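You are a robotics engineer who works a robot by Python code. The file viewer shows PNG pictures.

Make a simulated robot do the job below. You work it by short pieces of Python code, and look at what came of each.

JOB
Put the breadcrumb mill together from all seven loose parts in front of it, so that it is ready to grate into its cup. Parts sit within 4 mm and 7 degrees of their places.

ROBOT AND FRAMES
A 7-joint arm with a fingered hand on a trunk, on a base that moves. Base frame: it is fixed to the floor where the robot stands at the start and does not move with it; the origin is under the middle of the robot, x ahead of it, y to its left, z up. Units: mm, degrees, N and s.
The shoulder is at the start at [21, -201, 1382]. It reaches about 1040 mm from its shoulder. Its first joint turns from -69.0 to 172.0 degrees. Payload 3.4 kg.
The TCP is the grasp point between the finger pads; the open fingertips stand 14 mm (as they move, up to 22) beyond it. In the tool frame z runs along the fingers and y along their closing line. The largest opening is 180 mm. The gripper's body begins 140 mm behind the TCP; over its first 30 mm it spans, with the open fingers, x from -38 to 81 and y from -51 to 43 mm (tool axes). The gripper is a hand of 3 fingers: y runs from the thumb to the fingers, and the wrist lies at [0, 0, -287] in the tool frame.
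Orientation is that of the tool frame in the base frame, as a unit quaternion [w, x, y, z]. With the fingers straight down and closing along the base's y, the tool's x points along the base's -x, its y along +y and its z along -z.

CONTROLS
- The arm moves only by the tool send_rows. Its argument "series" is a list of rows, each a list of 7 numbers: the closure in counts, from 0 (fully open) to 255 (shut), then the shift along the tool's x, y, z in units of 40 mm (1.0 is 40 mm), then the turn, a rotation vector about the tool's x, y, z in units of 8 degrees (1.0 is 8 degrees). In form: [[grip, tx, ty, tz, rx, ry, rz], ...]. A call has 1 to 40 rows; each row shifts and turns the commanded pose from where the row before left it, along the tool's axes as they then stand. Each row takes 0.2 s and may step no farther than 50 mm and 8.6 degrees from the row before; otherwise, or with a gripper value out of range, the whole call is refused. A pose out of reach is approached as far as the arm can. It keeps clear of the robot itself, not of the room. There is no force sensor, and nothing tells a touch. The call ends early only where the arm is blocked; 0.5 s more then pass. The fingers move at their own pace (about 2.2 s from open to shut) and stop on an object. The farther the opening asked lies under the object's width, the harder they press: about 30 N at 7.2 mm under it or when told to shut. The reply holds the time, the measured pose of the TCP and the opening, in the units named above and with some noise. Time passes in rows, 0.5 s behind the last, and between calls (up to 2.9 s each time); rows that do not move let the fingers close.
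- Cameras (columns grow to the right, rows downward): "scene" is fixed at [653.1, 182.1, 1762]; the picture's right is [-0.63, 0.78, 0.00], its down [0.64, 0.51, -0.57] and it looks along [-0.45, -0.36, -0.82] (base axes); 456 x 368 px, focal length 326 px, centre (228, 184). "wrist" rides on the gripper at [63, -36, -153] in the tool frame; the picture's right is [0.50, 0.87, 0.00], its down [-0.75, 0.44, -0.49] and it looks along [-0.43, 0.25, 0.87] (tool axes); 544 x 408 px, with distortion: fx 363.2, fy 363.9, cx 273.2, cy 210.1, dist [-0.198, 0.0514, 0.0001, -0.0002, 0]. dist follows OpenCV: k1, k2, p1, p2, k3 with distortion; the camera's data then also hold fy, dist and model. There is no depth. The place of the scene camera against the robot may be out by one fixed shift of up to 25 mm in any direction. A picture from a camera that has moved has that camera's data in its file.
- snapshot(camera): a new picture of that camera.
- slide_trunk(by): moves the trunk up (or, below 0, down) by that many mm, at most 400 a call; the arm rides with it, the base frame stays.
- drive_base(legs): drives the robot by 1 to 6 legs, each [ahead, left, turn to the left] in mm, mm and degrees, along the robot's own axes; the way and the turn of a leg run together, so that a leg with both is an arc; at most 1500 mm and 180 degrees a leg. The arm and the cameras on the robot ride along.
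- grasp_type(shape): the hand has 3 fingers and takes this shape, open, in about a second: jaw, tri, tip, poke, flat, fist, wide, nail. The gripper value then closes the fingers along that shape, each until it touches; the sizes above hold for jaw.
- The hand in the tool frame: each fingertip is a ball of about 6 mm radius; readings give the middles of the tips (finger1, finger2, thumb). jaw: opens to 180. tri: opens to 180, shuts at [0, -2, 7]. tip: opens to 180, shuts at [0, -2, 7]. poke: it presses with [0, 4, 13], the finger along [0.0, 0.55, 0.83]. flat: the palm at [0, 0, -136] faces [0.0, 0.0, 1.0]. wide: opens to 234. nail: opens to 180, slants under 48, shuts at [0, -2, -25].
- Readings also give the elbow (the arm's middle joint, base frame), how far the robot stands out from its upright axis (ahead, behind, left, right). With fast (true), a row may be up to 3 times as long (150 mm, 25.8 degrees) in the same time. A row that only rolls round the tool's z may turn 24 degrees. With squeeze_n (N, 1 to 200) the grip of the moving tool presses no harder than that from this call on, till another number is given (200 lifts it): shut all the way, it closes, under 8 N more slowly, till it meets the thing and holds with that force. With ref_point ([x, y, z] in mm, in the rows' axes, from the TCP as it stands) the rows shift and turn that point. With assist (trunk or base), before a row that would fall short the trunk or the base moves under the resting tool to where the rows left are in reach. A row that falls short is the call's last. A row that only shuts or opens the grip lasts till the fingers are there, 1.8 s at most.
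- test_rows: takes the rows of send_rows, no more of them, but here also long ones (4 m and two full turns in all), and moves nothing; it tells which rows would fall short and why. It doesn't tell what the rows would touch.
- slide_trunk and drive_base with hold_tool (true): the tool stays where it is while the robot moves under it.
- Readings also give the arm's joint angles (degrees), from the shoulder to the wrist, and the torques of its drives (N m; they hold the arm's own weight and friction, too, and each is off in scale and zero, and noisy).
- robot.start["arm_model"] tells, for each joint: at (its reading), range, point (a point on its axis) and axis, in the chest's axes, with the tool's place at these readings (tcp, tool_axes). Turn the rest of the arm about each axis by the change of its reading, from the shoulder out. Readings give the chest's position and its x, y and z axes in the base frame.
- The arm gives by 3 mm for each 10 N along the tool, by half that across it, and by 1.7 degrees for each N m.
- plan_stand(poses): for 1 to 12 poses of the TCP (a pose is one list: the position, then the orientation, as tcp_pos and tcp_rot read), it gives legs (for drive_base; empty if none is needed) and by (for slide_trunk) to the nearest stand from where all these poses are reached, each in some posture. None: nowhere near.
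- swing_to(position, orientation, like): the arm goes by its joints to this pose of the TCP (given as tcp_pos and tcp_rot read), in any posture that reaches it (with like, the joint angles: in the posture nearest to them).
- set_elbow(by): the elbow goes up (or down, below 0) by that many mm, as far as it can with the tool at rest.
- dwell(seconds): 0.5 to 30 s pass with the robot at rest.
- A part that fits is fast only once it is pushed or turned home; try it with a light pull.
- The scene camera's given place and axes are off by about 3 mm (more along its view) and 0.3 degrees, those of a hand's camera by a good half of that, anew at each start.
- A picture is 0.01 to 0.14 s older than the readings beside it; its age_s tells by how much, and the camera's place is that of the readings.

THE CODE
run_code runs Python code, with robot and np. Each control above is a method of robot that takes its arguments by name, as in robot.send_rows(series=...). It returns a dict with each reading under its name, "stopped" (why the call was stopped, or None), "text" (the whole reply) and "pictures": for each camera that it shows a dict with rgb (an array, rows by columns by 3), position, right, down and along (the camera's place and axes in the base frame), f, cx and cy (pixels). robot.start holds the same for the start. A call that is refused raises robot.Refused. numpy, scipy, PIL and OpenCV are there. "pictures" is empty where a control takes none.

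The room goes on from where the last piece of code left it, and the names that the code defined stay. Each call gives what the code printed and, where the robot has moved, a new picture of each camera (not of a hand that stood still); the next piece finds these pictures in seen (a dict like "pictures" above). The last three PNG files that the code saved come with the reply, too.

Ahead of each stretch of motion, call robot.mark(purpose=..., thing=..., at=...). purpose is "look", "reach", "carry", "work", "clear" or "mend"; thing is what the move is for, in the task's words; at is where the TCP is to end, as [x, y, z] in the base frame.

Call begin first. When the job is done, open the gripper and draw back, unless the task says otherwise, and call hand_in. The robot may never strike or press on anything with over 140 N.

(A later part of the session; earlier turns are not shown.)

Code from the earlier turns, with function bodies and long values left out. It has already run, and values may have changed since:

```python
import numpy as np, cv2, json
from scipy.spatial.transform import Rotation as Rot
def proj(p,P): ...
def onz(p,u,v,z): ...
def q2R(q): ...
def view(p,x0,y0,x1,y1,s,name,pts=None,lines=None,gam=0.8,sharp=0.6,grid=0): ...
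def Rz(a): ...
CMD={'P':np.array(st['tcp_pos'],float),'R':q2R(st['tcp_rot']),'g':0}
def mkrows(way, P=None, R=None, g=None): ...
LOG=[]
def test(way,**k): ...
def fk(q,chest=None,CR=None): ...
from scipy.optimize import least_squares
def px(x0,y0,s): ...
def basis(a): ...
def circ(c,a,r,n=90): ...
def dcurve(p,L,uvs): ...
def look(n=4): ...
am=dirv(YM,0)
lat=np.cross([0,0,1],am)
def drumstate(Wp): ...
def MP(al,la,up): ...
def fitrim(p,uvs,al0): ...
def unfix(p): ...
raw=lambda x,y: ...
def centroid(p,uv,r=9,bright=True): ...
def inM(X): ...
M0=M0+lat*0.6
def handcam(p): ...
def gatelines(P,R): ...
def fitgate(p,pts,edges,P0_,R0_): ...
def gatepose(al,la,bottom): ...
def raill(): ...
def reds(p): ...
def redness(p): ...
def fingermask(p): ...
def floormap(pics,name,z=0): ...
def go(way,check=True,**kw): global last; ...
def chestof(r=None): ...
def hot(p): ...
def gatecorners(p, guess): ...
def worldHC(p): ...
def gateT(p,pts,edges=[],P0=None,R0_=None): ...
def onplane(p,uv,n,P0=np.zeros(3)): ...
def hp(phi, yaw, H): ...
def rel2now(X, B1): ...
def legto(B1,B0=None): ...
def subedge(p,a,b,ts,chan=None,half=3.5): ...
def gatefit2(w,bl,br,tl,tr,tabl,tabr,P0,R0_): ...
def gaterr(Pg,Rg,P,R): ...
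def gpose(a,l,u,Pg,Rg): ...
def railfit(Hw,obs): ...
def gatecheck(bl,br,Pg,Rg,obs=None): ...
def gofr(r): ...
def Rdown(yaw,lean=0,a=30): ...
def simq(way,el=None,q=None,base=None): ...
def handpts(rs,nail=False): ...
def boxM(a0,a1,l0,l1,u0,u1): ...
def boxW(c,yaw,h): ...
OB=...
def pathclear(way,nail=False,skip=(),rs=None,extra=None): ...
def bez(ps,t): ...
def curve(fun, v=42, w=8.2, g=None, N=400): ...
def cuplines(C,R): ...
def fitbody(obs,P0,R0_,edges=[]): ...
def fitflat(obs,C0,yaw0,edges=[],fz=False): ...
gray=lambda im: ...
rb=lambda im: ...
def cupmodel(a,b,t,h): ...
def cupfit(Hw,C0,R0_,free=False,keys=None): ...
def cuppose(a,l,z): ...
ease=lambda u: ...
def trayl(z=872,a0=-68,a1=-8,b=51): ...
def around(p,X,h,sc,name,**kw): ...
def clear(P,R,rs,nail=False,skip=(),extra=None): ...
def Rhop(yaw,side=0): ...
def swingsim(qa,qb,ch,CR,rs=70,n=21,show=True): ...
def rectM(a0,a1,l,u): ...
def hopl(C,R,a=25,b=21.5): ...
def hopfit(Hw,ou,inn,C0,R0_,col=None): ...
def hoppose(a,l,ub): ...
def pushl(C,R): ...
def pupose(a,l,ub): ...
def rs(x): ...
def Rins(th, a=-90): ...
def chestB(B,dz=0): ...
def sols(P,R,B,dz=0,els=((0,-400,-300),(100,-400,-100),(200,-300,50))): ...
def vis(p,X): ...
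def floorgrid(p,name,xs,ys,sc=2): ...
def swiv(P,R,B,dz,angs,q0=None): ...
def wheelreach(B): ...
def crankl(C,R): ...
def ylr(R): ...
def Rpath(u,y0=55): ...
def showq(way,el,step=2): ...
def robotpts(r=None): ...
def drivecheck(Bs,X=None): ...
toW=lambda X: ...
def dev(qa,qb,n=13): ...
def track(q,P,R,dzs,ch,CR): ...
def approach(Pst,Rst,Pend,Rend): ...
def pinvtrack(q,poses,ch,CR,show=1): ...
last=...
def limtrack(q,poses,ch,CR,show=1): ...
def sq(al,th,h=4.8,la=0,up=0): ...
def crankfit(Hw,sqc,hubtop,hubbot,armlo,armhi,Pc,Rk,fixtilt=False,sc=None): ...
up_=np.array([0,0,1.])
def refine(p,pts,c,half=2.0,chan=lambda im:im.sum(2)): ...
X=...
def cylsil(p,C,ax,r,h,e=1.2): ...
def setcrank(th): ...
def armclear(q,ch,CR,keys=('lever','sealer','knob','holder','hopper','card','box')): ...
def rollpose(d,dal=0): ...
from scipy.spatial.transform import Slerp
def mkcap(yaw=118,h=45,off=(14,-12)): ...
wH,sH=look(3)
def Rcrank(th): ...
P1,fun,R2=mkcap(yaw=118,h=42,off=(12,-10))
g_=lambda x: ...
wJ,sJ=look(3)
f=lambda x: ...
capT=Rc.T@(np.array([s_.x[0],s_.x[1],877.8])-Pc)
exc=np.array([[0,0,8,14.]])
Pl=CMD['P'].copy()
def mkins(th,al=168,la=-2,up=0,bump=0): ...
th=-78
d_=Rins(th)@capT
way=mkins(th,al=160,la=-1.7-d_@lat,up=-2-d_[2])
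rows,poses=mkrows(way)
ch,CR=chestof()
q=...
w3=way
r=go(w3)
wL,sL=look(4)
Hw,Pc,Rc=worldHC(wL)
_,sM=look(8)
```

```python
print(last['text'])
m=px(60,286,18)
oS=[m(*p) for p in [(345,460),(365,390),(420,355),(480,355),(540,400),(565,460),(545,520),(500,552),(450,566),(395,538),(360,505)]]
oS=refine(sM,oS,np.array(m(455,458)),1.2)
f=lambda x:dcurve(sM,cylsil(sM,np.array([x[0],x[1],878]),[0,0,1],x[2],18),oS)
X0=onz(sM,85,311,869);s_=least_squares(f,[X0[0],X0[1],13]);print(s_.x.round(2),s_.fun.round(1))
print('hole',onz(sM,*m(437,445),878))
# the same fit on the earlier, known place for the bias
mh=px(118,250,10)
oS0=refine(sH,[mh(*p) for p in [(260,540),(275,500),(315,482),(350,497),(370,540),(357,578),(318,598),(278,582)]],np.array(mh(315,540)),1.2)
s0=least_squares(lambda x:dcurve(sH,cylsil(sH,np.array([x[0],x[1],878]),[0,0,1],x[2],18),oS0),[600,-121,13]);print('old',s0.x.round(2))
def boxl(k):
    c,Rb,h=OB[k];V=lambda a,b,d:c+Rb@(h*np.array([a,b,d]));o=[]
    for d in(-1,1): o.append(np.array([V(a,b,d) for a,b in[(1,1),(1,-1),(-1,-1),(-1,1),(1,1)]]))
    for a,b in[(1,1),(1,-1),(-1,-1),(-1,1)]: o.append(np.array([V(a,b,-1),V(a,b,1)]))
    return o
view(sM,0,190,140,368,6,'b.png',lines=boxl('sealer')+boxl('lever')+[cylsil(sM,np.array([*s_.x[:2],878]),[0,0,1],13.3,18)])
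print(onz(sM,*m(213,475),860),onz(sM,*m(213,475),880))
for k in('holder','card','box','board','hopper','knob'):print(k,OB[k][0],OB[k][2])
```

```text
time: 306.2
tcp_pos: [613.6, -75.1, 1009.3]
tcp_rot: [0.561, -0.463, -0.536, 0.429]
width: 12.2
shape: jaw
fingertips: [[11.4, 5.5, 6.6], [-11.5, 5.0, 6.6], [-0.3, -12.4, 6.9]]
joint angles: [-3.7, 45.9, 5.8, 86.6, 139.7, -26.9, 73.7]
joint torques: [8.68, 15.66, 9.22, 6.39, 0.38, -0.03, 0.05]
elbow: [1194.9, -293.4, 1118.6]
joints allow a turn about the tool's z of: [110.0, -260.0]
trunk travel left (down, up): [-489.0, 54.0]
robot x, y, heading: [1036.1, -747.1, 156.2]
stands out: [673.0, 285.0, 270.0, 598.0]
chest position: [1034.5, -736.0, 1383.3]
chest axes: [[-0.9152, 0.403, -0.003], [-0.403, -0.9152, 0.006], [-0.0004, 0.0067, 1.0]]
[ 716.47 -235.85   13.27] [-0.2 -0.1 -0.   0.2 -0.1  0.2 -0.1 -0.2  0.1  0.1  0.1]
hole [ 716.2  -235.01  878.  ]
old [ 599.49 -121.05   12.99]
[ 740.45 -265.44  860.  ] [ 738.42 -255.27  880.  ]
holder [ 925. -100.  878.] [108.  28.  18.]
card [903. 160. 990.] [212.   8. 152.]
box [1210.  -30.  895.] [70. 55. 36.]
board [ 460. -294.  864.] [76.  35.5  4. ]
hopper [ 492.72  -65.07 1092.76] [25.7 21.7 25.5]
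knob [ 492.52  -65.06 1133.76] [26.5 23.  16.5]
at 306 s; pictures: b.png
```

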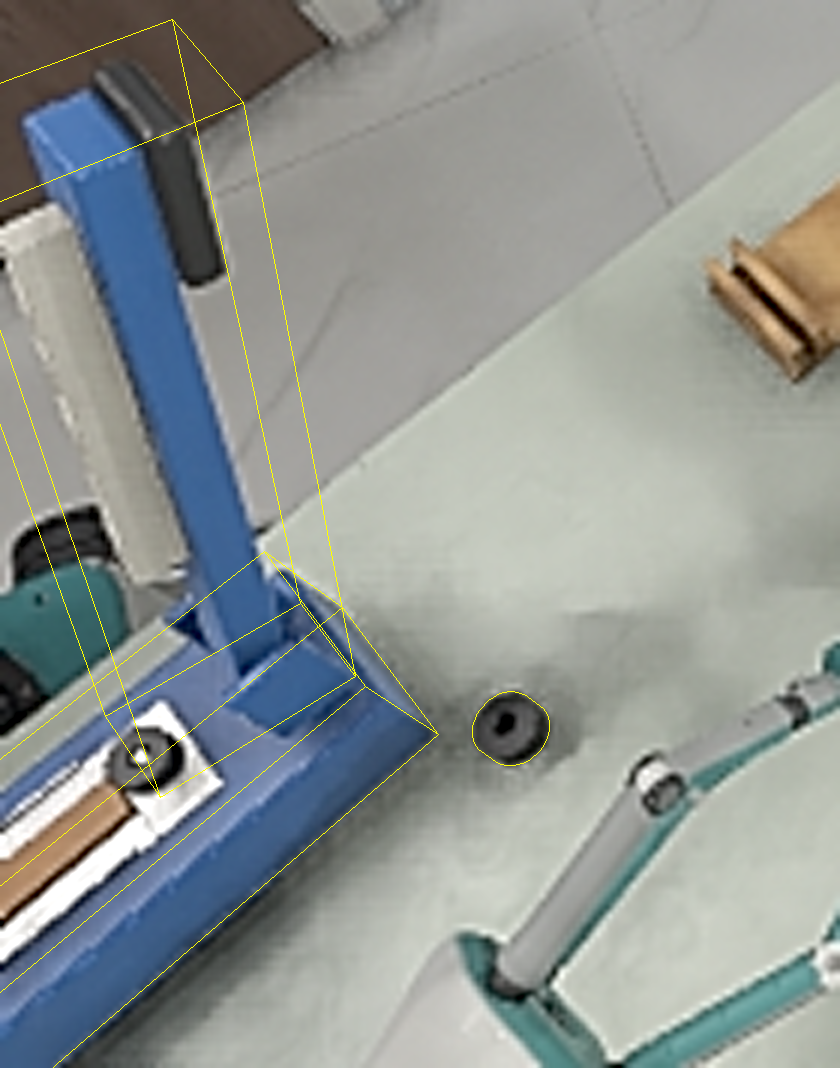

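```python
CAP2=np.array([716.5,-235.9,878.])
rJ=[x for x in LOG if abs(x['time']-300.4)<0.05][0]
qJ=np.array(rJ['joint angles']);chJ=np.array(rJ['chest position']);CRJ=chestof(rJ)[1]
p,r_,pts,axs=fk(qJ,chJ,CRJ);print(p,rJ['tcp_pos']);print(pts.round(),axs.round(2))
Wc=np.array(rJ['tcp_pos'])+q2R(rJ['tcp_rot'])@[0,0,-287]
a6=axs[5];fa=axs[4];tz=r_[:,2]
L=[circ(Wc+a6*t,a6,44) for t in(-100,-50,0,50,100)]+[circ(Wc-fa*t,fa,38) for t in(100,200)]+[np.array([Wc,Wc+a6*120])]
view(sJ,0,170,220,368,5,'a.png',lines=L)
```

```text
[ 597.41 -126.31  880.85] [598.5, -122.1, 877.3]
[[1062. -620. 1382.]
 [1092. -552. 1382.]
 [1057. -456. 1328.]
 [ 944. -242. 1206.]
 [ 834. -207. 1183.]
 [ 597. -128. 1168.]
 [ 597. -127. 1113.]] [[ 0.4   0.92  0.  ]
 [ 0.56 -0.24 -0.79]
 [-0.31  0.83 -0.47]
 [-0.03  0.48  0.87]
 [-1.    0.06 -0.06]
 [ 0.06  1.    0.  ]
 [ 0.    0.   -1.  ]]
at 306 s; pictures: a.png
```

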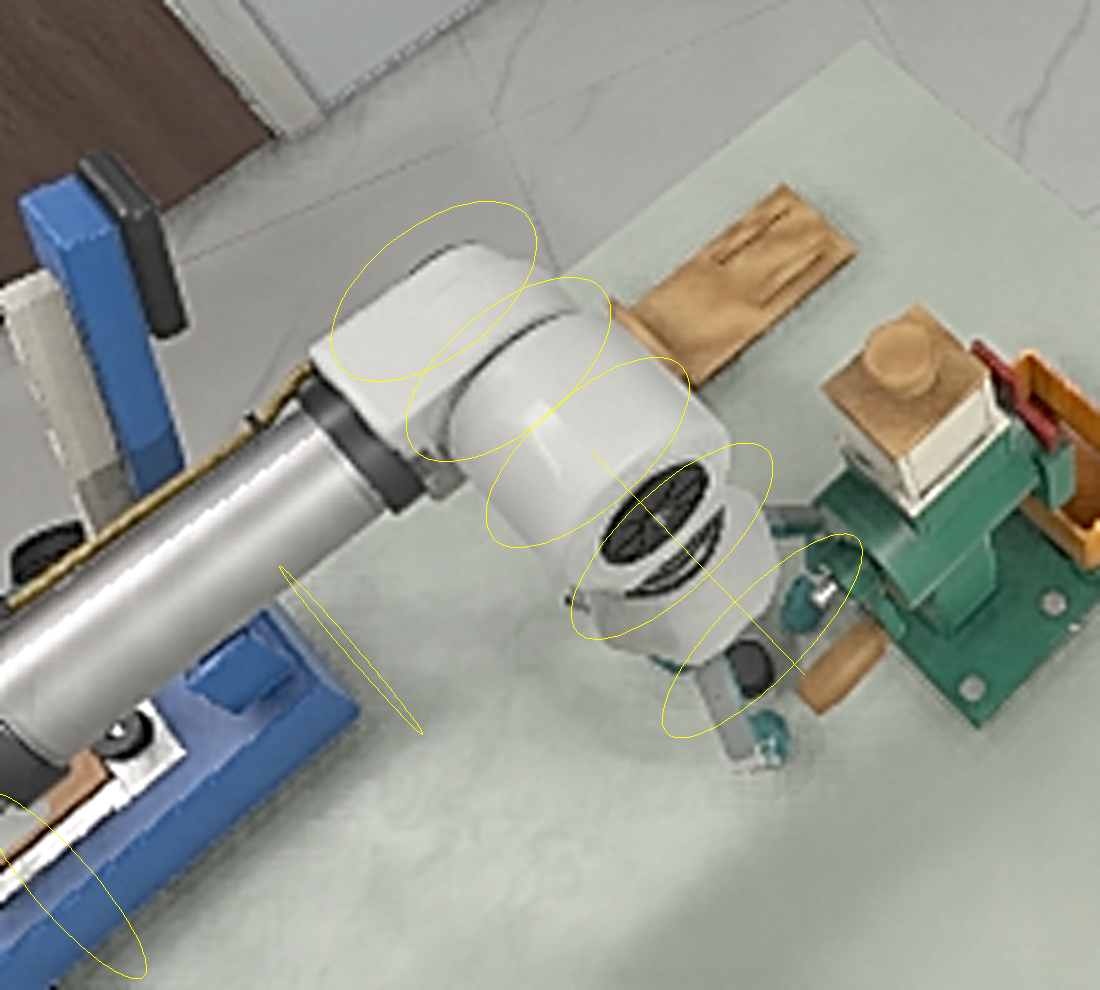

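```python
def armpts(q,ch,CR):
    p,r_,pts,axs=fk(q,ch,CR);W=pts[5];a6=axs[5];fa=axs[4]
    E=pts[4]+fa*((W-pts[4])@fa)
    X=[np.r_[x,48] for x in np.linspace(pts[1],pts[3],8)]+[np.r_[x,40] for x in np.linspace(pts[4]-fa*100,E,10)]
    _,u,v=basis(a6)
    for t in(-90,-50,-10,25):
        for k in range(8): X.append(np.r_[W+a6*t+30*(u*np.cos(k*np.pi/4)+v*np.sin(k*np.pi/4)),12])
    return np.array(X)
def armclear(q,ch,CR,keys=('lever','sealer','knob','holder','hopper','card','box')):
    X=armpts(q,ch,CR);out={}
    for k in keys:
        c,Rb,h=OB[k];d=np.abs((X[:,:3]-c)@Rb)-h;out[k]=round((np.linalg.norm(np.maximum(d,0),axis=1)-X[:,3]).min())
    return sorted(out.items(),key=lambda kv:kv[1])[:2]
def hclear(P,R,r,skip=('cap',)):
    hp_=handpts(r);hp_=hp_[hp_[:,3]<50]
    # pad shoulders
    ex=[]
    for az in(30,150,270):
        u=np.array([np.cos(np.radians(az)),np.sin(np.radians(az)),0]);t=np.array([-u[1],u[0],0])
        for sg in(-1,1):
            for dr,dz in((6,-2),(14,-13)): ex.append(np.r_[u*(r+dr)+t*sg*5+[0,0,dz],6.5])
    hp_=np.vstack([hp_,ex,[[0,0,-215,38],[0,0,-250,38]]]);X=P+hp_[:,:3]@R.T;out={}
    for k,(c,Rb,h) in OB.items():
        if k in skip: continue
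        L=(X-c)@Rb
        d=np.c_[np.abs(L[:,0])-h[0],np.hypot(L[:,1],L[:,2])-h[1]] if k=='barrel' else np.abs(L)-h
        out[k]=round((np.linalg.norm(np.maximum(d,0),axis=1)+np.minimum(d.max(1),0)-hp_[:,3]).min())
    return sorted(out.items(),key=lambda kv:kv[1])[:3]
AA={'thumb':(90,270),'f1':(-150,30),'f2':(-30,150)}
def pinchpose(X,S,lam,third,rp=21):
    a,az=AA[third];R=Rdown(S+180,lam,a);pp=np.array([-np.cos(np.radians(az))*rp/2,-np.sin(np.radians(az))*rp/2,7.])
    return np.array(X,float)-R@pp,R
def slerpposes(A,B,n):
    sl=Slerp([0,1],Rot.from_matrix([A[1],B[1]]));return [(A[0]+(B[0]-A[0])*t,sl(t).as_matrix(),0) for t in np.linspace(0,1,n+1)[1:]]
ch,CR=chestof()
for third in('thumb','f1'):
  for S,S2,site in((80,25,(700,-60)),):
    print('=====',third,S,S2)
    seq=[('pre',pinchpose(CAP2+[0,30,30],S,50,third),28),('pick1',pinchpose([*CAP2[:2],873],S,50,third),28),
     ('mid',pinchpose([705,-150,910],(S+S2)/2,14,third),20),('rel1',pinchpose([*site,878],S2,-22,third),20),('pick2',pinchpose([*site,873.3],S2,50,third),28),('rel2',pinchpose([*site,878],S2,-16,third),20)]
    A=(CMD['P'],CMD['R']);q=np.array(last['joint angles'])
    for nm,B,rr in seq:
        ang=np.degrees(np.linalg.norm(Rot.from_matrix(A[1].T@B[1]).as_rotvec()))
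        q=limtrack(q,slerpposes(A,B,8),ch,CR,show=0);A=B
        print(nm,round(ang),B[0].round(),q.round(),fk(q,ch,CR)[2][3].round(),hclear(*B,rr),armclear(q,ch,CR))
```

```text
===== thumb 80 25
pre 88 [ 716. -207.  921.] [  41.   49.  -34.   58.  105. -101.   75.] [1028. -219. 1199.] [('sealer', 34), ('table', 37), ('holder', 40)] [('card', 142), ('knob', 163)]
pick1 0 [ 716. -237.  886.] [ 36.  48. -35.  62. 105. -96.  75.] [1038. -228. 1181.] [('table', 2), ('sealer', 15), ('lever', 24)] [('holder', 141), ('card', 150)]
mid 45 [ 700. -157.  919.] [ 35.  60. -41.  94.  77. -82. 126.] [1096. -200. 1225.] [('table', 43), ('lever', 77), ('holder', 79)] [('lever', 72), ('knob', 186)]
rel1 45 [689. -65. 881.] [ 55.  36. -60.  57.  51. -99. 147.] [ 924. -254. 1206.] [('shaft', -6), ('khub', -1), ('table', 0)] [('knob', 34), ('lever', 42)]
pick2 72 [699. -61. 886.] [ 17.  57. -16.  67. 108. -62. 104.] [1137. -222. 1187.] [('table', 3), ('holder', 10), ('card', 58)] [('card', 94), ('holder', 155)]
rel2 66 [689. -65. 882.] [ 52.  41. -57.  63.  54. -96. 147.] [ 954. -239. 1206.] [('table', 3), ('shaft', 8), ('khub', 15)] [('lever', 59), ('knob', 59)]
===== f1 80 25
pre 154 [ 716. -207.  921.] [  43.   37.   18.   21.   90. -115.  -11.] [ 981. -242. 1183.] [('sealer', 34), ('table', 37), ('holder', 40)] [('card', 38), ('holder', 108)]
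pick1 0 [ 716. -237.  886.] [  68.    8.  104.   38.  -63. -112.  -94.] [ 813. -332. 1236.] [('table', 2), ('sealer', 15), ('lever', 24)] [('lever', -1), ('hopper', 129)]
mid 45 [ 700. -157.  919.] [ 75. -12.  93.  72. -68. -90. -79.] [ 737. -450. 1279.] [('table', 43), ('lever', 64), ('holder', 79)] [('lever', -40), ('knob', 124)]
rel1 45 [689. -65. 881.] [ 65.  -4.  78.  34. -90. -80. -14.] [ 772. -408. 1228.] [('table', 0), ('khandle', 17), ('shaft', 23)] [('lever', -40), ('knob', 24)]
pick2 72 [699. -61. 886.] [ 71.  21. 114.  46. -46. -94. -67.] [ 861. -271. 1258.] [('table', 3), ('holder', 10), ('card', 58)] [('lever', 81), ('card', 99)]
rel2 66 [689. -65. 882.] [ 67.  -6.  81.  41. -86. -78. -21.] [ 766. -414. 1235.] [('table', 3), ('khandle', 17), ('shaft', 37)] [('lever', -40), ('knob', 23)]
at 306 s; pictures: none, as the robot has not moved
```

```python
OB['cap']=(CAP2-[0,0,9],np.eye(3),np.array([13,13,9.]))
third='thumb';RP=21.5
for S2,site in((20,(715,-85)),(10,(715,-105)),(10,(705,-120)),(0,(705,-125)),(20,(700,-110)),(15,(690,-115))):
    S=80
    print('=====',S2,site)
    seq=[('pre',pinchpose(CAP2+[8,40,25],S,60,third,RP),30),('pick1',pinchpose([*CAP2[:2],872.5],S,60,third,RP),28),
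     ('mid',pinchpose([705,-160,910],(S+S2)/2,22,third,RP),20),('rel1',pinchpose([*site,877.5],S2,-15,third,RP),24),('pick2',pinchpose([*site,873.3],S2,60,third,RP),27),('rel2',pinchpose([*site,877.5],S2,-15,third,RP),24)]
    A=(CMD['P'],CMD['R']);q=np.array(last['joint angles'])
    for nm,B,rr in seq:
        ang=np.degrees(np.linalg.norm(Rot.from_matrix(A[1].T@B[1]).as_rotvec()))
        q=limtrack(q,slerpposes(A,B,8),ch,CR,show=0);A=B
        if nm in('rel1','pick2') or S2==20: print(nm,round(ang),B[0].round(),q.round(),fk(q,ch,CR)[2][3].round(),hclear(*B,rr),armclear(q,ch,CR))
```

```text
===== 20 (715, -85)
pre 86 [ 725. -195.  916.] [  55.   36.  -26.   20.   90. -114.   54.] [ 926. -245. 1220.] [('holder', 16), ('table', 31), ('sealer', 43)] [('card', 82), ('lever', 148)]
pick1 0 [ 717. -235.  885.] [  61.   27.   78.    2.  -23. -111.   43.] [ 909. -250. 1230.] [('table', 1), ('sealer', 16), ('lever', 29)] [('lever', 92), ('card', 101)]
mid 48 [ 700. -166.  921.] [ 75.  -9.  94.  72. -63. -96.  41.] [ 744. -428. 1278.] [('table', 43), ('lever', 75), ('holder', 77)] [('lever', -33), ('knob', 147)]
rel1 47 [704. -89. 881.] [ 66. -10.  81.  49. -84. -80.  99.] [ 758. -442. 1229.] [('table', 2), ('shaft', 17), ('khub', 30)] [('lever', -40), ('knob', 37)]
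pick2 75 [716. -85. 886.] [  68.   20.  117.   55.  -37. -102.   48.] [ 863. -279. 1239.] [('holder', -9), ('table', 2), ('card', 76)] [('lever', 78), ('card', 99)]
rel2 75 [704. -89. 881.] [ 66. -10.  82.  49. -84. -80.  99.] [ 758. -442. 1230.] [('table', 2), ('shaft', 17), ('khub', 30)] [('lever', -40), ('knob', 37)]
===== 10 (715, -105)
rel1 51 [ 703. -107.  881.] [ 67. -11.  83.  50. -85. -82. 109.] [ 755. -446. 1234.] [('table', 2), ('shaft', 23), ('khandle', 37)] [('lever', -40), ('knob', 40)]
pick2 75 [ 716. -105.  886.] [  70.   12.  117.   72.  -30. -103.   48.] [ 822. -317. 1242.] [('table', 2), ('holder', 13), ('khandle', 95)] [('lever', 43), ('holder', 84)]
===== 10 (705, -120)
rel1 51 [ 693. -122.  881.] [ 67. -13.  83.  51. -86. -82. 110.] [ 750. -458. 1235.] [('table', 2), ('shaft', 14), ('khub', 28)] [('lever', -27), ('knob', 51)]
pick2 75 [ 706. -120.  886.] [  70.    9.  117.   75.  -29. -103.   48.] [ 810. -332. 1241.] [('table', 2), ('holder', 19), ('sealer', 86)] [('lever', 33), ('holder', 83)]
===== 0 (705, -125)
rel1 54 [ 693. -125.  881.] [ 68. -11.  85.  48. -86. -83. 121.] [ 752. -446. 1240.] [('table', 2), ('shaft', 23), ('khub', 36)] [('lever', -36), ('knob', 43)]
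pick2 75 [ 706. -125.  886.] [  70.    3.  117.   86.  -21. -101.   51.] [ 788. -367. 1239.] [('table', 2), ('holder', 10), ('sealer', 65)] [('lever', 18), ('holder', 83)]
===== 20 (700, -110)
pre 86 [ 725. -195.  916.] [  55.   36.  -26.   20.   90. -114.   54.] [ 926. -245. 1220.] [('holder', 16), ('table', 31), ('sealer', 43)] [('card', 82), ('lever', 148)]
pick1 0 [ 717. -235.  885.] [  61.   27.   78.    2.  -23. -111.   43.] [ 909. -250. 1230.] [('table', 1), ('sealer', 16), ('lever', 29)] [('lever', 92), ('card', 101)]
mid 48 [ 700. -166.  921.] [ 75.  -9.  94.  72. -63. -96.  41.] [ 744. -428. 1278.] [('table', 43), ('lever', 75), ('holder', 77)] [('lever', -33), ('knob', 147)]
rel1 47 [ 689. -114.  881.] [ 66. -13.  81.  51. -85. -80. 101.] [ 751. -463. 1230.] [('table', 2), ('shaft', 3), ('khub', 17)] [('lever', -27), ('knob', 54)]
pick2 75 [ 701. -110.  886.] [  69.   15.  116.   61.  -35. -103.   47.] [ 839. -300. 1240.] [('table', 2), ('holder', 4), ('khandle', 84)] [('lever', 55), ('holder', 93)]
rel2 75 [ 689. -114.  881.] [ 66. -13.  82.  51. -85. -80. 101.] [ 751. -463. 1231.] [('table', 2), ('shaft', 3), ('khub', 17)] [('lever', -27), ('knob', 54)]
===== 15 (690, -115)
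rel1 49 [ 678. -118.  881.] [ 67. -12.  82.  48. -85. -81. 108.] [ 752. -454. 1234.] [('shaft', -3), ('table', 2), ('khub', 9)] [('lever', -24), ('knob', 47)]
pick2 75 [ 691. -115.  886.] [  70.   11.  117.   67.  -32. -102.   48.] [ 821. -319. 1242.] [('table', 2), ('holder', 17), ('khandle', 76)] [('lever', 40), ('holder', 85)]
at 306 s; pictures: none, as the robot has not moved
```

```python
for S in(50,60,70,80):
  for lam in(50,55,60):
    A=(CMD['P'],CMD['R']);q=np.array(last['joint angles'])
    dS=np.array([np.cos(np.radians(S)),np.sin(np.radians(S)),0])
    B0=pinchpose(np.r_[CAP2[:2],872.5]+dS*18+up_*32,S,lam,third,RP);B=pinchpose([*CAP2[:2],872.5],S,lam,third,RP)
    q0=limtrack(q,slerpposes(A,B0,8),ch,CR,show=0);q=limtrack(q0,slerpposes(B0,B,3),ch,CR,show=0)
    print(S,lam,q0.round(),q.round(),hclear(*B,28),armclear(q,ch,CR))
```

```text
50 50 [ 13.  67. -26.  90. 118. -63.  98.] [ 14.  63. -28.  88. 115. -62.  98.] [('table', 2), ('sealer', 5), ('lever', 30)] [('holder', 123), ('lever', 143)]
50 55 [ 11.  65. -22.  85. 122. -66.  93.] [ 12.  61. -24.  83. 119. -65.  92.] [('table', 2), ('sealer', 5), ('lever', 31)] [('holder', 104), ('card', 162)]
50 60 [ 10.  62. -19.  80. 126. -70.  88.] [ 12.  58. -21.  78. 123. -69.  87.] [('table', 1), ('sealer', 5), ('holder', 24)] [('holder', 85), ('card', 140)]
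60 50 [ 22.  62. -28.  81. 115. -77.  92.] [ 21.  58. -29.  80. 113. -75.  91.] [('table', 2), ('sealer', 10), ('lever', 28)] [('holder', 124), ('lever', 155)]
60 55 [ 21.  59. -25.  76. 118. -80.  87.] [ 21.  56. -27.  74. 116. -79.  86.] [('table', 2), ('sealer', 10), ('lever', 29)] [('holder', 107), ('card', 144)]
60 60 [ 22.  56. -23.  70. 120. -85.  83.] [ 22.  53. -25.  67. 118. -83.  81.] [('table', 1), ('sealer', 9), ('holder', 30)] [('holder', 91), ('card', 121)]
70 50 [ 30.  56. -31.  72. 111. -89.  85.] [ 29.  53. -32.  71. 109. -86.  83.] [('table', 2), ('sealer', 14), ('lever', 26)] [('holder', 130), ('card', 156)]
70 55 [ 31.  53. -29.  65. 113. -93.  81.] [ 30.  51. -30.  64. 111. -91.  79.] [('table', 2), ('sealer', 14), ('lever', 28)] [('holder', 114), ('card', 131)]
70 60 [ 33.  50. -27.  58. 114. -97.  77.] [ 32.  47. -28.  56. 113. -95.  74.] [('table', 1), ('sealer', 13), ('lever', 30)] [('holder', 98), ('card', 108)]
80 50 [ 38.  50. -34.  63. 106. -99.  76.] [ 36.  48. -35.  62. 105. -96.  75.] [('table', 2), ('sealer', 15), ('lever', 24)] [('holder', 140), ('card', 150)]
80 55 [  41.   47.  -33.   53.  107. -104.   72.] [  39.   45.  -34.   53.  106. -101.   70.] [('table', 2), ('sealer', 15), ('lever', 26)] [('card', 125), ('holder', 126)]
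80 60 [  45.   43.  -32.   41.  106. -109.   66.] [  43.   40.  -33.   39.  105. -106.   64.] [('table', 1), ('sealer', 16), ('lever', 29)] [('card', 100), ('holder', 113)]
at 306 s; pictures: none, as the robot has not moved
```

```python
S=65;lam=57
dS=np.array([np.cos(np.radians(S)),np.sin(np.radians(S)),0])
B0=pinchpose(np.r_[CAP2[:2],872.5]+dS*16+up_*28,S,lam,third,RP)
Pa,Ra=CMD['P'].copy(),CMD['R'].copy()
sl=Slerp([0,1],Rot.from_matrix([Ra,B0[1]]))
ctrl=[Pa,Pa+am*40-lat*25,B0[0]+dS*15+up_*55,B0[0]]
def fun(t):
    b=(1-t)**3*ctrl[0]+3*(1-t)**2*t*ctrl[1]+3*(1-t)*t*t*ctrl[2]+t**3*ctrl[3]
    return b,sl(np.clip(t/0.92,0,1)).as_matrix()
w4=curve(fun,v=32,g=gofr(29));print(len(w4),test(w4))
def simway(way,r,step=1):
    rows,poses=mkrows(way);ch,CR=chestof();q=np.array(last['joint angles'])
    for i,(P,R,g) in enumerate(poses):
        q=limtrack(q,[(P,R,g)],ch,CR,show=0)
        if i%step==0 or i==len(poses)-1: print(i,P.round(),q.round(),fk(q,ch,CR)[2][3].round(),hclear(P,R,r,skip=()),armclear(q,ch,CR))
simway(w4,29)
```

```text
10 every row is in reach
fingertips at the last pose, as now bent (base frame): [[712.0, -219.0, 904.0], [732.0, -229.0, 904.0], [718.0, -233.0, 919.0]]
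0 [ 625.  -83. 1010.] [ -3.  50.   4.  84. 139. -34.  76.] [1196. -271. 1139.] [('shaft', 40), ('khub', 53), ('khandle', 57)] [('holder', 94), ('card', 158)]
1 [ 639.  -97. 1007.] [ -2.  54.   2.  83. 139. -40.  78.] [1200. -255. 1160.] [('shaft', 51), ('khandle', 61), ('khub', 65)] [('holder', 108), ('card', 149)]
2 [ 653. -113. 1001.] [ -1.  58.  -0.  82. 138. -46.  80.] [1201. -243. 1178.] [('khandle', 64), ('shaft', 65), ('khub', 79)] [('holder', 121), ('card', 142)]
3 [ 668. -131.  994.] [  0.  60.  -3.  81. 137. -53.  81.] [1198. -233. 1191.] [('khandle', 70), ('holder', 79), ('shaft', 82)] [('holder', 133), ('card', 138)]
4 [ 682. -149.  985.] [  3.  62.  -6.  80. 135. -59.  82.] [1192. -226. 1200.] [('holder', 71), ('khandle', 82), ('table', 91)] [('card', 135), ('holder', 142)]
5 [ 695. -167.  974.] [  7.  62. -10.  79. 132. -65.  83.] [1181. -221. 1205.] [('holder', 66), ('sealer', 75), ('cap', 76)] [('card', 133), ('holder', 149)]
6 [ 707. -185.  962.] [ 12.  62. -14.  77. 128. -72.  83.] [1167. -217. 1205.] [('sealer', 56), ('cap', 60), ('holder', 64)] [('card', 133), ('holder', 153)]
7 [ 716. -200.  949.] [ 17.  60. -19.  75. 124. -78.  84.] [1146. -216. 1201.] [('sealer', 43), ('cap', 47), ('lever', 54)] [('card', 132), ('holder', 153)]
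8 [ 722. -212.  934.] [ 23.  57. -23.  71. 119. -85.  84.] [1119. -216. 1194.] [('sealer', 34), ('cap', 35), ('lever', 41)] [('card', 131), ('holder', 150)]
9 [ 723. -221.  913.] [ 26.  54. -26.  68. 116. -89.  82.] [1099. -220. 1185.] [('cap', 17), ('sealer', 24), ('table', 29)] [('card', 128), ('holder', 134)]
at 306 s; pictures: scene, wrist
```

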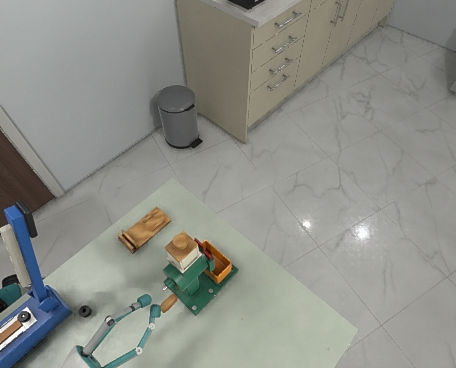

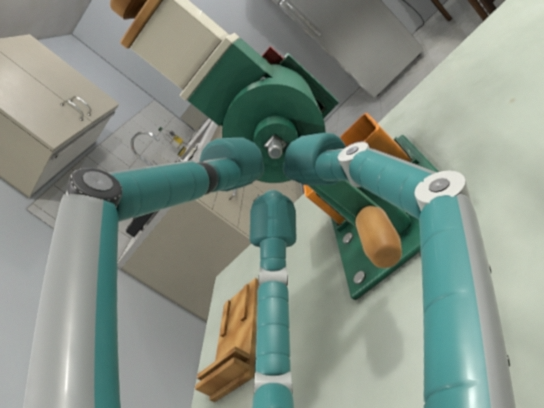

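```python
robot.mark(purpose='mend',thing='black cap',at=[717,-235,885])
r=go(w4)
_=look(1);wN,sN=look(3)
Hw,Pc,Rc=worldHC(wN)
print(r['tcp_pos'],Pc,CMD['P'],ylr(Rc))
mN=around(Hw,CAP2-[0,0,9],45,10,'a.png',gam=0.5,lines=[cylsil(Hw,CAP2,[0,0,1],13.3,18)])
view(Hw,0,0,544,408,2,'b.png',gam=0.7)
view(sN,0,200,240,368,4,'c.png')
```

```text
t 308.9 stopped None | tcp [ 723.5 -222.4  912.9] err [ 0.23 -1.02 -0.43] roterr [0.15 0.01 0.15] w 45.5
 tips [[26.2, 14.7, 7.1], [-23.5, 15.0, 6.6], [-0.7, -29.1, 6.6]] 
 q [25.2, 55.2, -25.3, 70.6, 115.9, -87.6, 83.8] tau [14.13, 15.2, 8.42, 4.51, 0.15, -0.06, 0.07] elbow [1106.1, -221.5, 1185.3] base [1036.0, -747.1, 156.2] chest [1033.1, -734.8, 1381.5]
[723.5, -222.4, 912.9] [ 723.88 -222.34  914.53] [ 723.27 -221.38  913.33] (np.float64(-114.73364258424259), np.float64(56.95575480436529), np.float64(89.96547823089811))
a.png origin 272 133 scale 10
at 309 s; pictures: scene, wrist, a.png, b.png, c.png
```

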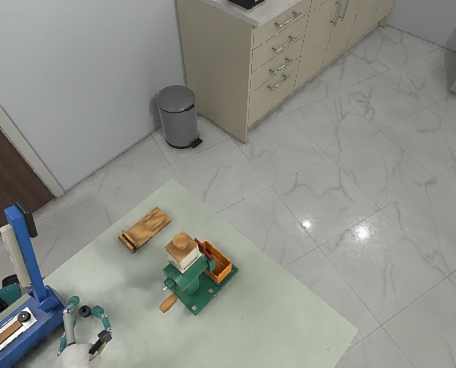

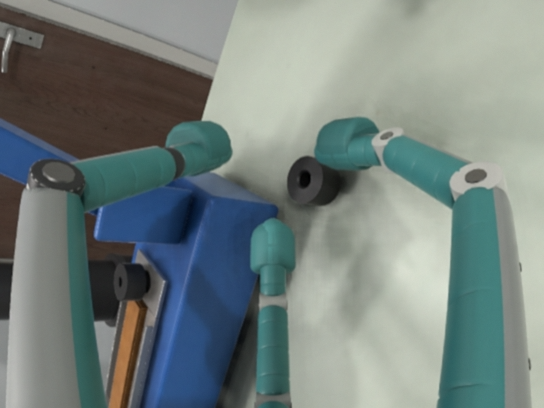

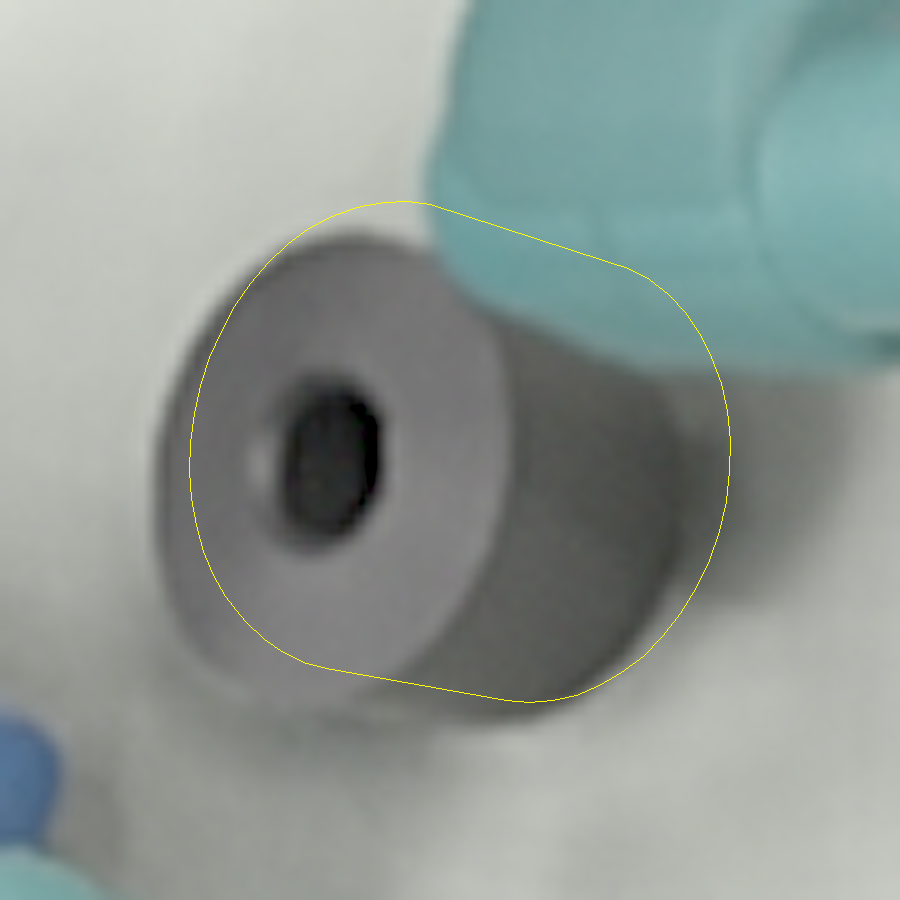

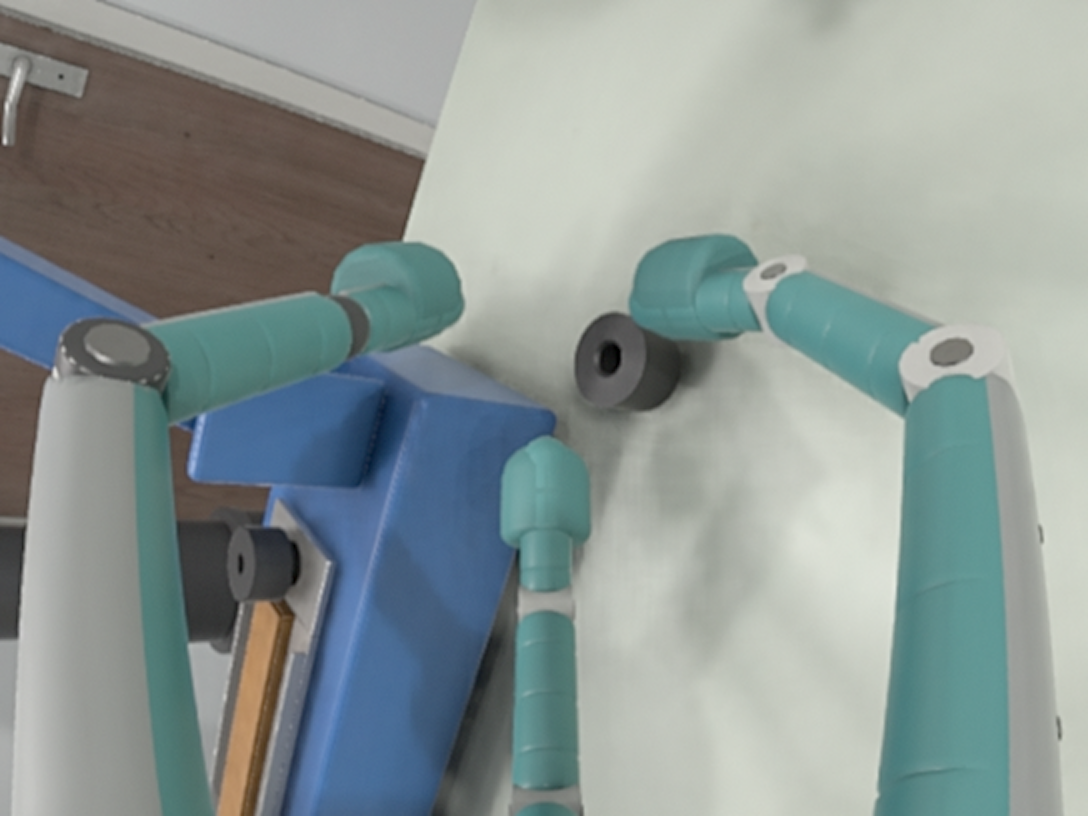

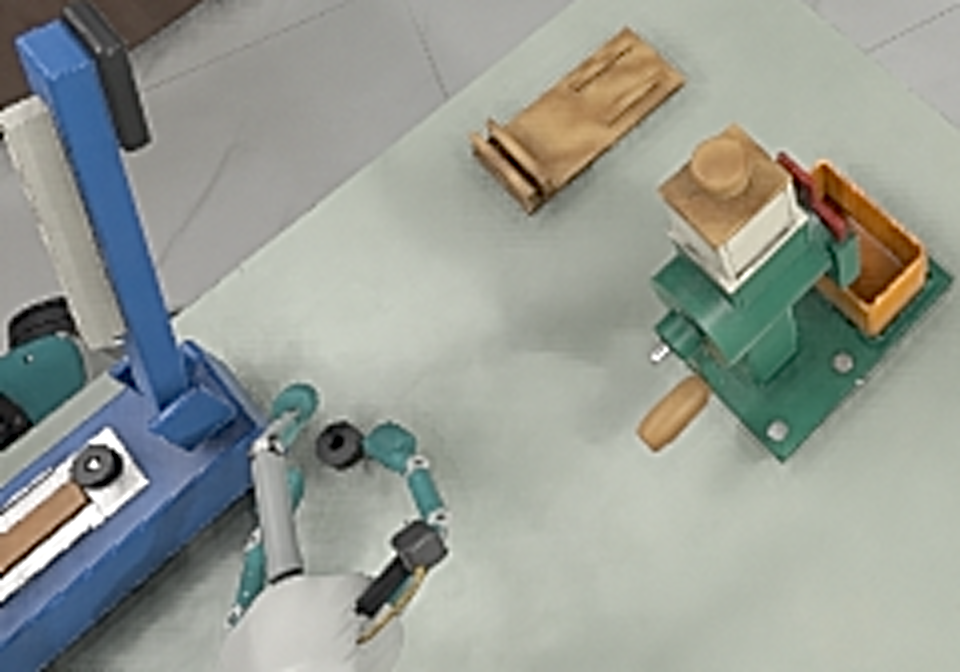

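```python
HwN,PcN,RcN=Hw,Pc,Rc
m=px(272,133,10)
oN=[m(*p) for p in [(370,233),(300,245),(230,298),(180,380),(153,490),(162,600),(200,670),(450,725),(530,720),(600,685),(655,620)]]
oN=refine(Hw,oN,np.array(m(410,480)),1.3)
rim=[m(*p) for p in [(503,345),(514,430),(503,530),(465,620),(400,683)]]
def capres(x,rr=None):
    C=x[:3];r_=x[3] if rr is None else rr
    return np.r_[dcurve(Hw,cylsil(Hw,C,[0,0,1],r_,18,e=0.6),oN),dcurve(Hw,circ(C,[0,0,1],r_-0.3),np.array(rim))]
for z in(875,878,881):
    s_=least_squares(lambda x:capres(np.r_[x[:2],z,x[2]]),[717,-237,13.3],loss='soft_l1',f_scale=.5);print(z,s_.x.round(2),round(s_.cost,2),'scene px',proj(sN,np.r_[s_.x[:2],z]).round(2))
print('scene px of CAP2',proj(sN,CAP2).round(2))
print('sealer corner',onz(Hw,277.5,209,862))
# where the camera sees the hand's own tips against their readings
tw=[Pc+Rc@np.array(t) for t in last['fingertips']]
view(Hw,150,100,390,290,4,'a.png',pts=np.array(tw),lines=[circ(t,t-Hw['position'],6) for t in tw])
hole=[m(*p) for p in [(247,465),(275,390),(330,365),(378,400),(385,460),(362,525),(305,557),(262,530)]]
s2=least_squares(lambda x:dcurve(Hw,circ([x[0],x[1],878],[0,0,1],x[2]),np.array(hole)),[717,-237,5]);print('countersink',s2.x.round(2))
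```

```text
875 [ 718.93 -240.15   14.09] 3.07 scene px [[ 82.11 310.1 ]]
878 [ 718.78 -237.38   13.81] 3.45 scene px [[ 82.4  310.46]]
881 [ 718.63 -234.6    13.54] 3.86 scene px [[ 82.69 310.83]]
scene px of CAP2 [[ 83.49 310.12]]
sealer corner [ 743.54 -267.87  862.  ]
countersink [ 718.67 -238.11    5.39]
at 309 s; pictures: a.png
```

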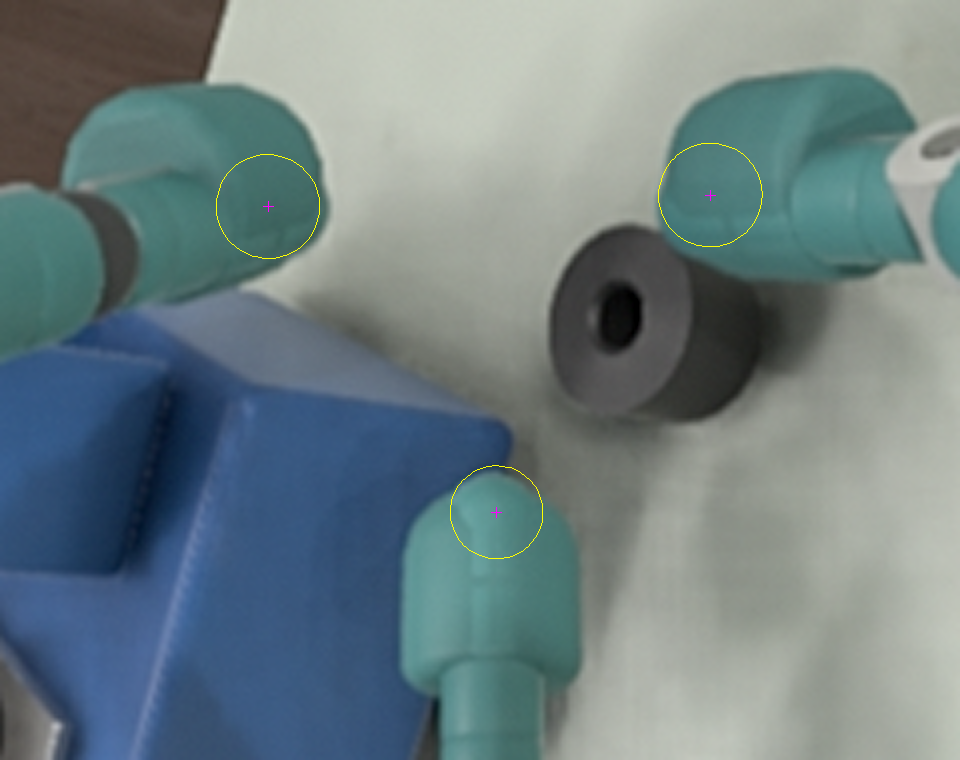

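```python
CAP2=np.array([718.3,-236.3,878.])
OB['cap']=(CAP2-[0,0,9],np.eye(3),np.array([13,13,9.]))
B1=pinchpose([*CAP2[:2],873.8],S,lam,third,RP)
way=[dict(P=B1[0]+up_*13+dS*5,R=B1[1],n=1),dict(P=B1[0],R=B1[1],n=2)]
print(hclear(*B1,29))
r=go(way)
_=look(1);wO,sO=look(4)
Hw,Pc,Rc=worldHC(wO)
print(r['tcp_pos'],Pc,CMD['P'],ylr(Rc))
tw=[Pc+Rc@np.array(t) for t in last['fingertips']];print(np.array(tw))
mO=around(Hw,CAP2-[0,0,9],45,10,'a.png',gam=0.5,lines=[cylsil(Hw,CAP2,[0,0,1],13.3,18)])
view(Hw,150,100,390,290,4,'b.png',gam=0.7,pts=np.array(tw))
around(sO,CAP2,28,16,'c.png',pts=np.array(tw))
```

```text
[('table', 2), ('sealer', 11), ('lever', 28)]
t 310.1 stopped None | tcp [ 716.7 -237.9  885.7] err [-1.61 -1.61 -0.93] roterr [-0.23  0.19  0.08] w 45.5
 tips [[26.2, 14.7, 7.1], [-23.5, 15.0, 6.6], [-0.7, -29.1, 6.6]] 
 q [24.5, 52.6, -26.1, 69.2, 114.3, -85.9, 82.3] tau [13.39, 15.1, 8.24, 4.71, 0.08, 0.07, 0.07] elbow [1098.5, -228.6, 1170.3] base [1036.0, -747.1, 156.2] chest [1033.0, -734.8, 1381.5]
[716.7, -237.9, 885.7] [ 716.73 -236.47  886.17] [ 718.31 -236.29  886.63] (np.float64(-114.82452861922201), np.float64(57.275614485743766), np.float64(89.92828193946683))
[[ 693.81 -223.67  869.94]
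 [ 739.14 -244.03  870.01]
 [ 708.4  -256.06  907.08]]
a.png origin 251 147 scale 10
c.png origin 54 282 scale 16
at 310 s; pictures: scene, wrist, a.png, b.png, c.png
```

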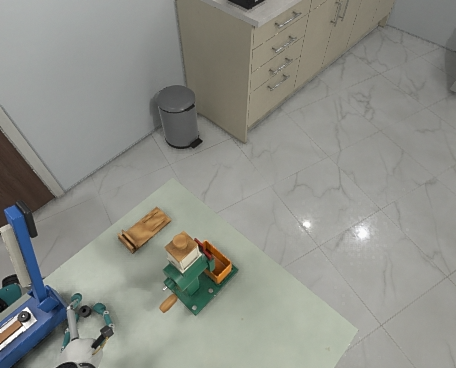

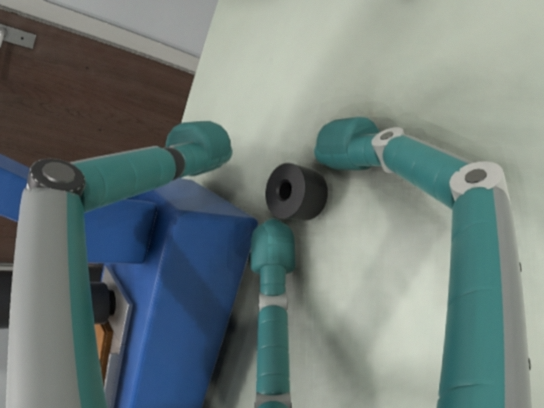

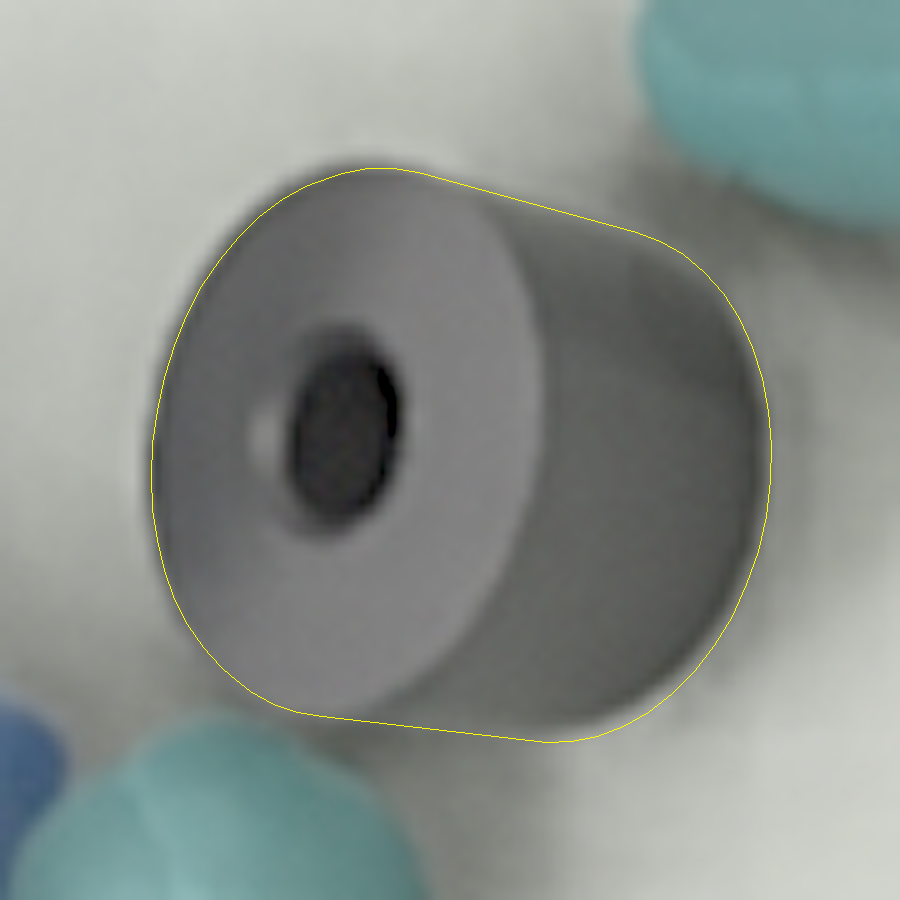

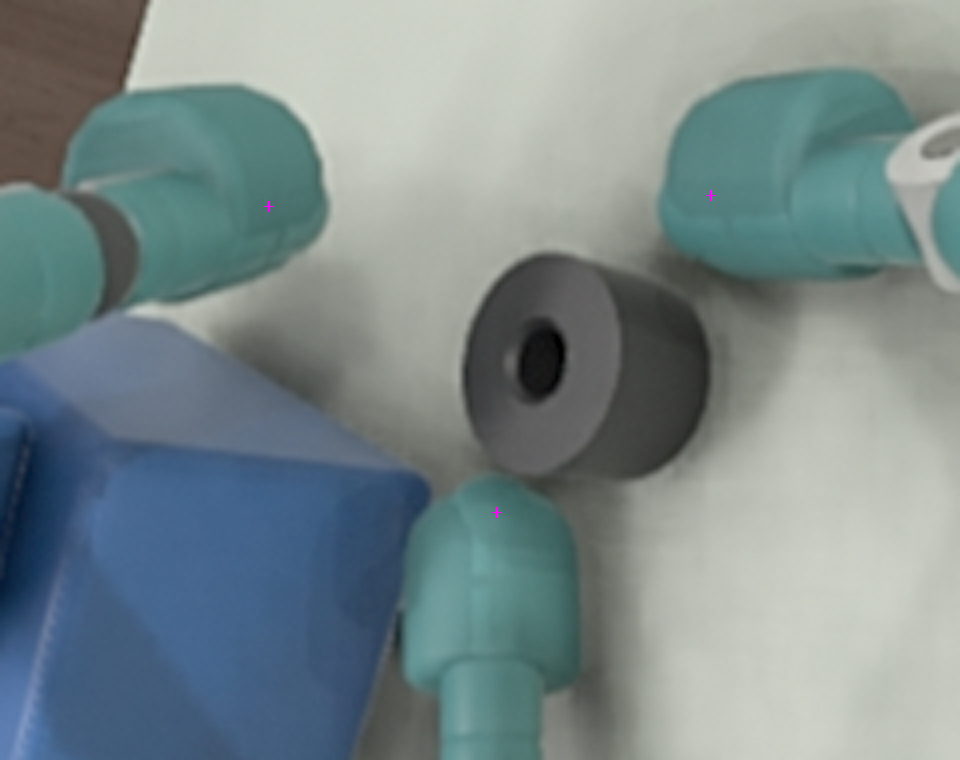

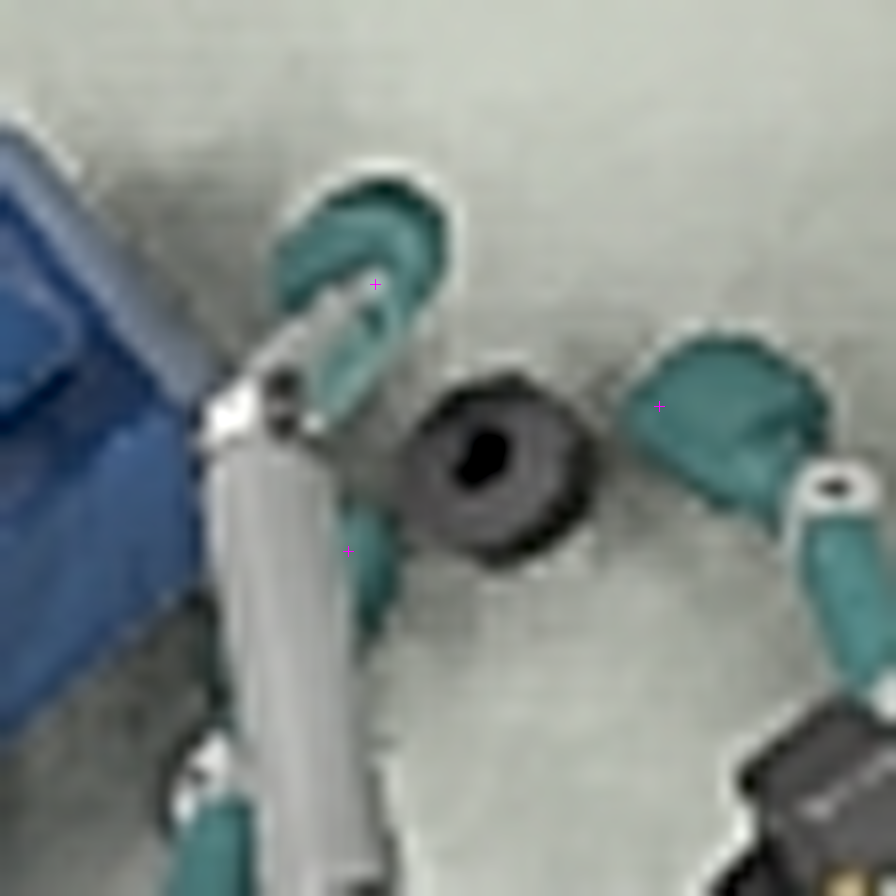

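```python
r=go([dict(P=CMD['P'],R=CMD['R'],g=gofr(18),n=1),dict(P=CMD['P'],R=CMD['R'],g=gofr(18),n=3)],squeeze_n=5)
_=look(1);wP,sP=look(3)
Hw,Pc,Rc=worldHC(wP)
print(r['tcp_pos'],Pc,CMD['P'],ylr(Rc))
tw=[Pc+Rc@np.array(t) for t in last['fingertips']];print(np.array(tw))
view(Hw,220,120,350,250,7,'b.png',gam=0.6,pts=np.array(tw),lines=[cylsil(Hw,CAP2,[0,0,1],13.3,18)]+[circ(t,t-Hw['position'],6) for t in tw])
around(sP,CAP2,28,16,'c.png',pts=np.array(tw))
```

```text
t 311.9 stopped None | tcp [ 716.5 -238.1  885.6] err [-1.81 -1.81 -1.03] roterr [-0.1   0.06  0.15] w 27.4
 tips [[15.6, 5.7, 6.1], [-16.3, 5.5, 6.2], [0.0, -13.7, 5.3]] 
 q [24.5, 52.5, -26.1, 69.2, 114.3, -85.9, 82.4] tau [14.15, 15.22, 8.55, 4.61, 0.23, -0.07, 0.06] elbow [1098.5, -228.6, 1170.3] base [1036.0, -747.1, 156.2] chest [1033.0, -734.9, 1381.5]
[716.5, -238.1, 885.6] [ 716.55 -236.63  886.14] [ 718.31 -236.29  886.63] (np.float64(-114.82184854756645), np.float64(57.257854969437695), np.float64(89.92757230748013))
[[ 701.55 -231.94  878.03]
 [ 730.41 -245.52  878.17]
 [ 711.56 -247.4   894.79]]
c.png origin 54 282 scale 16
at 312 s; pictures: scene, wrist, b.png, c.png
```

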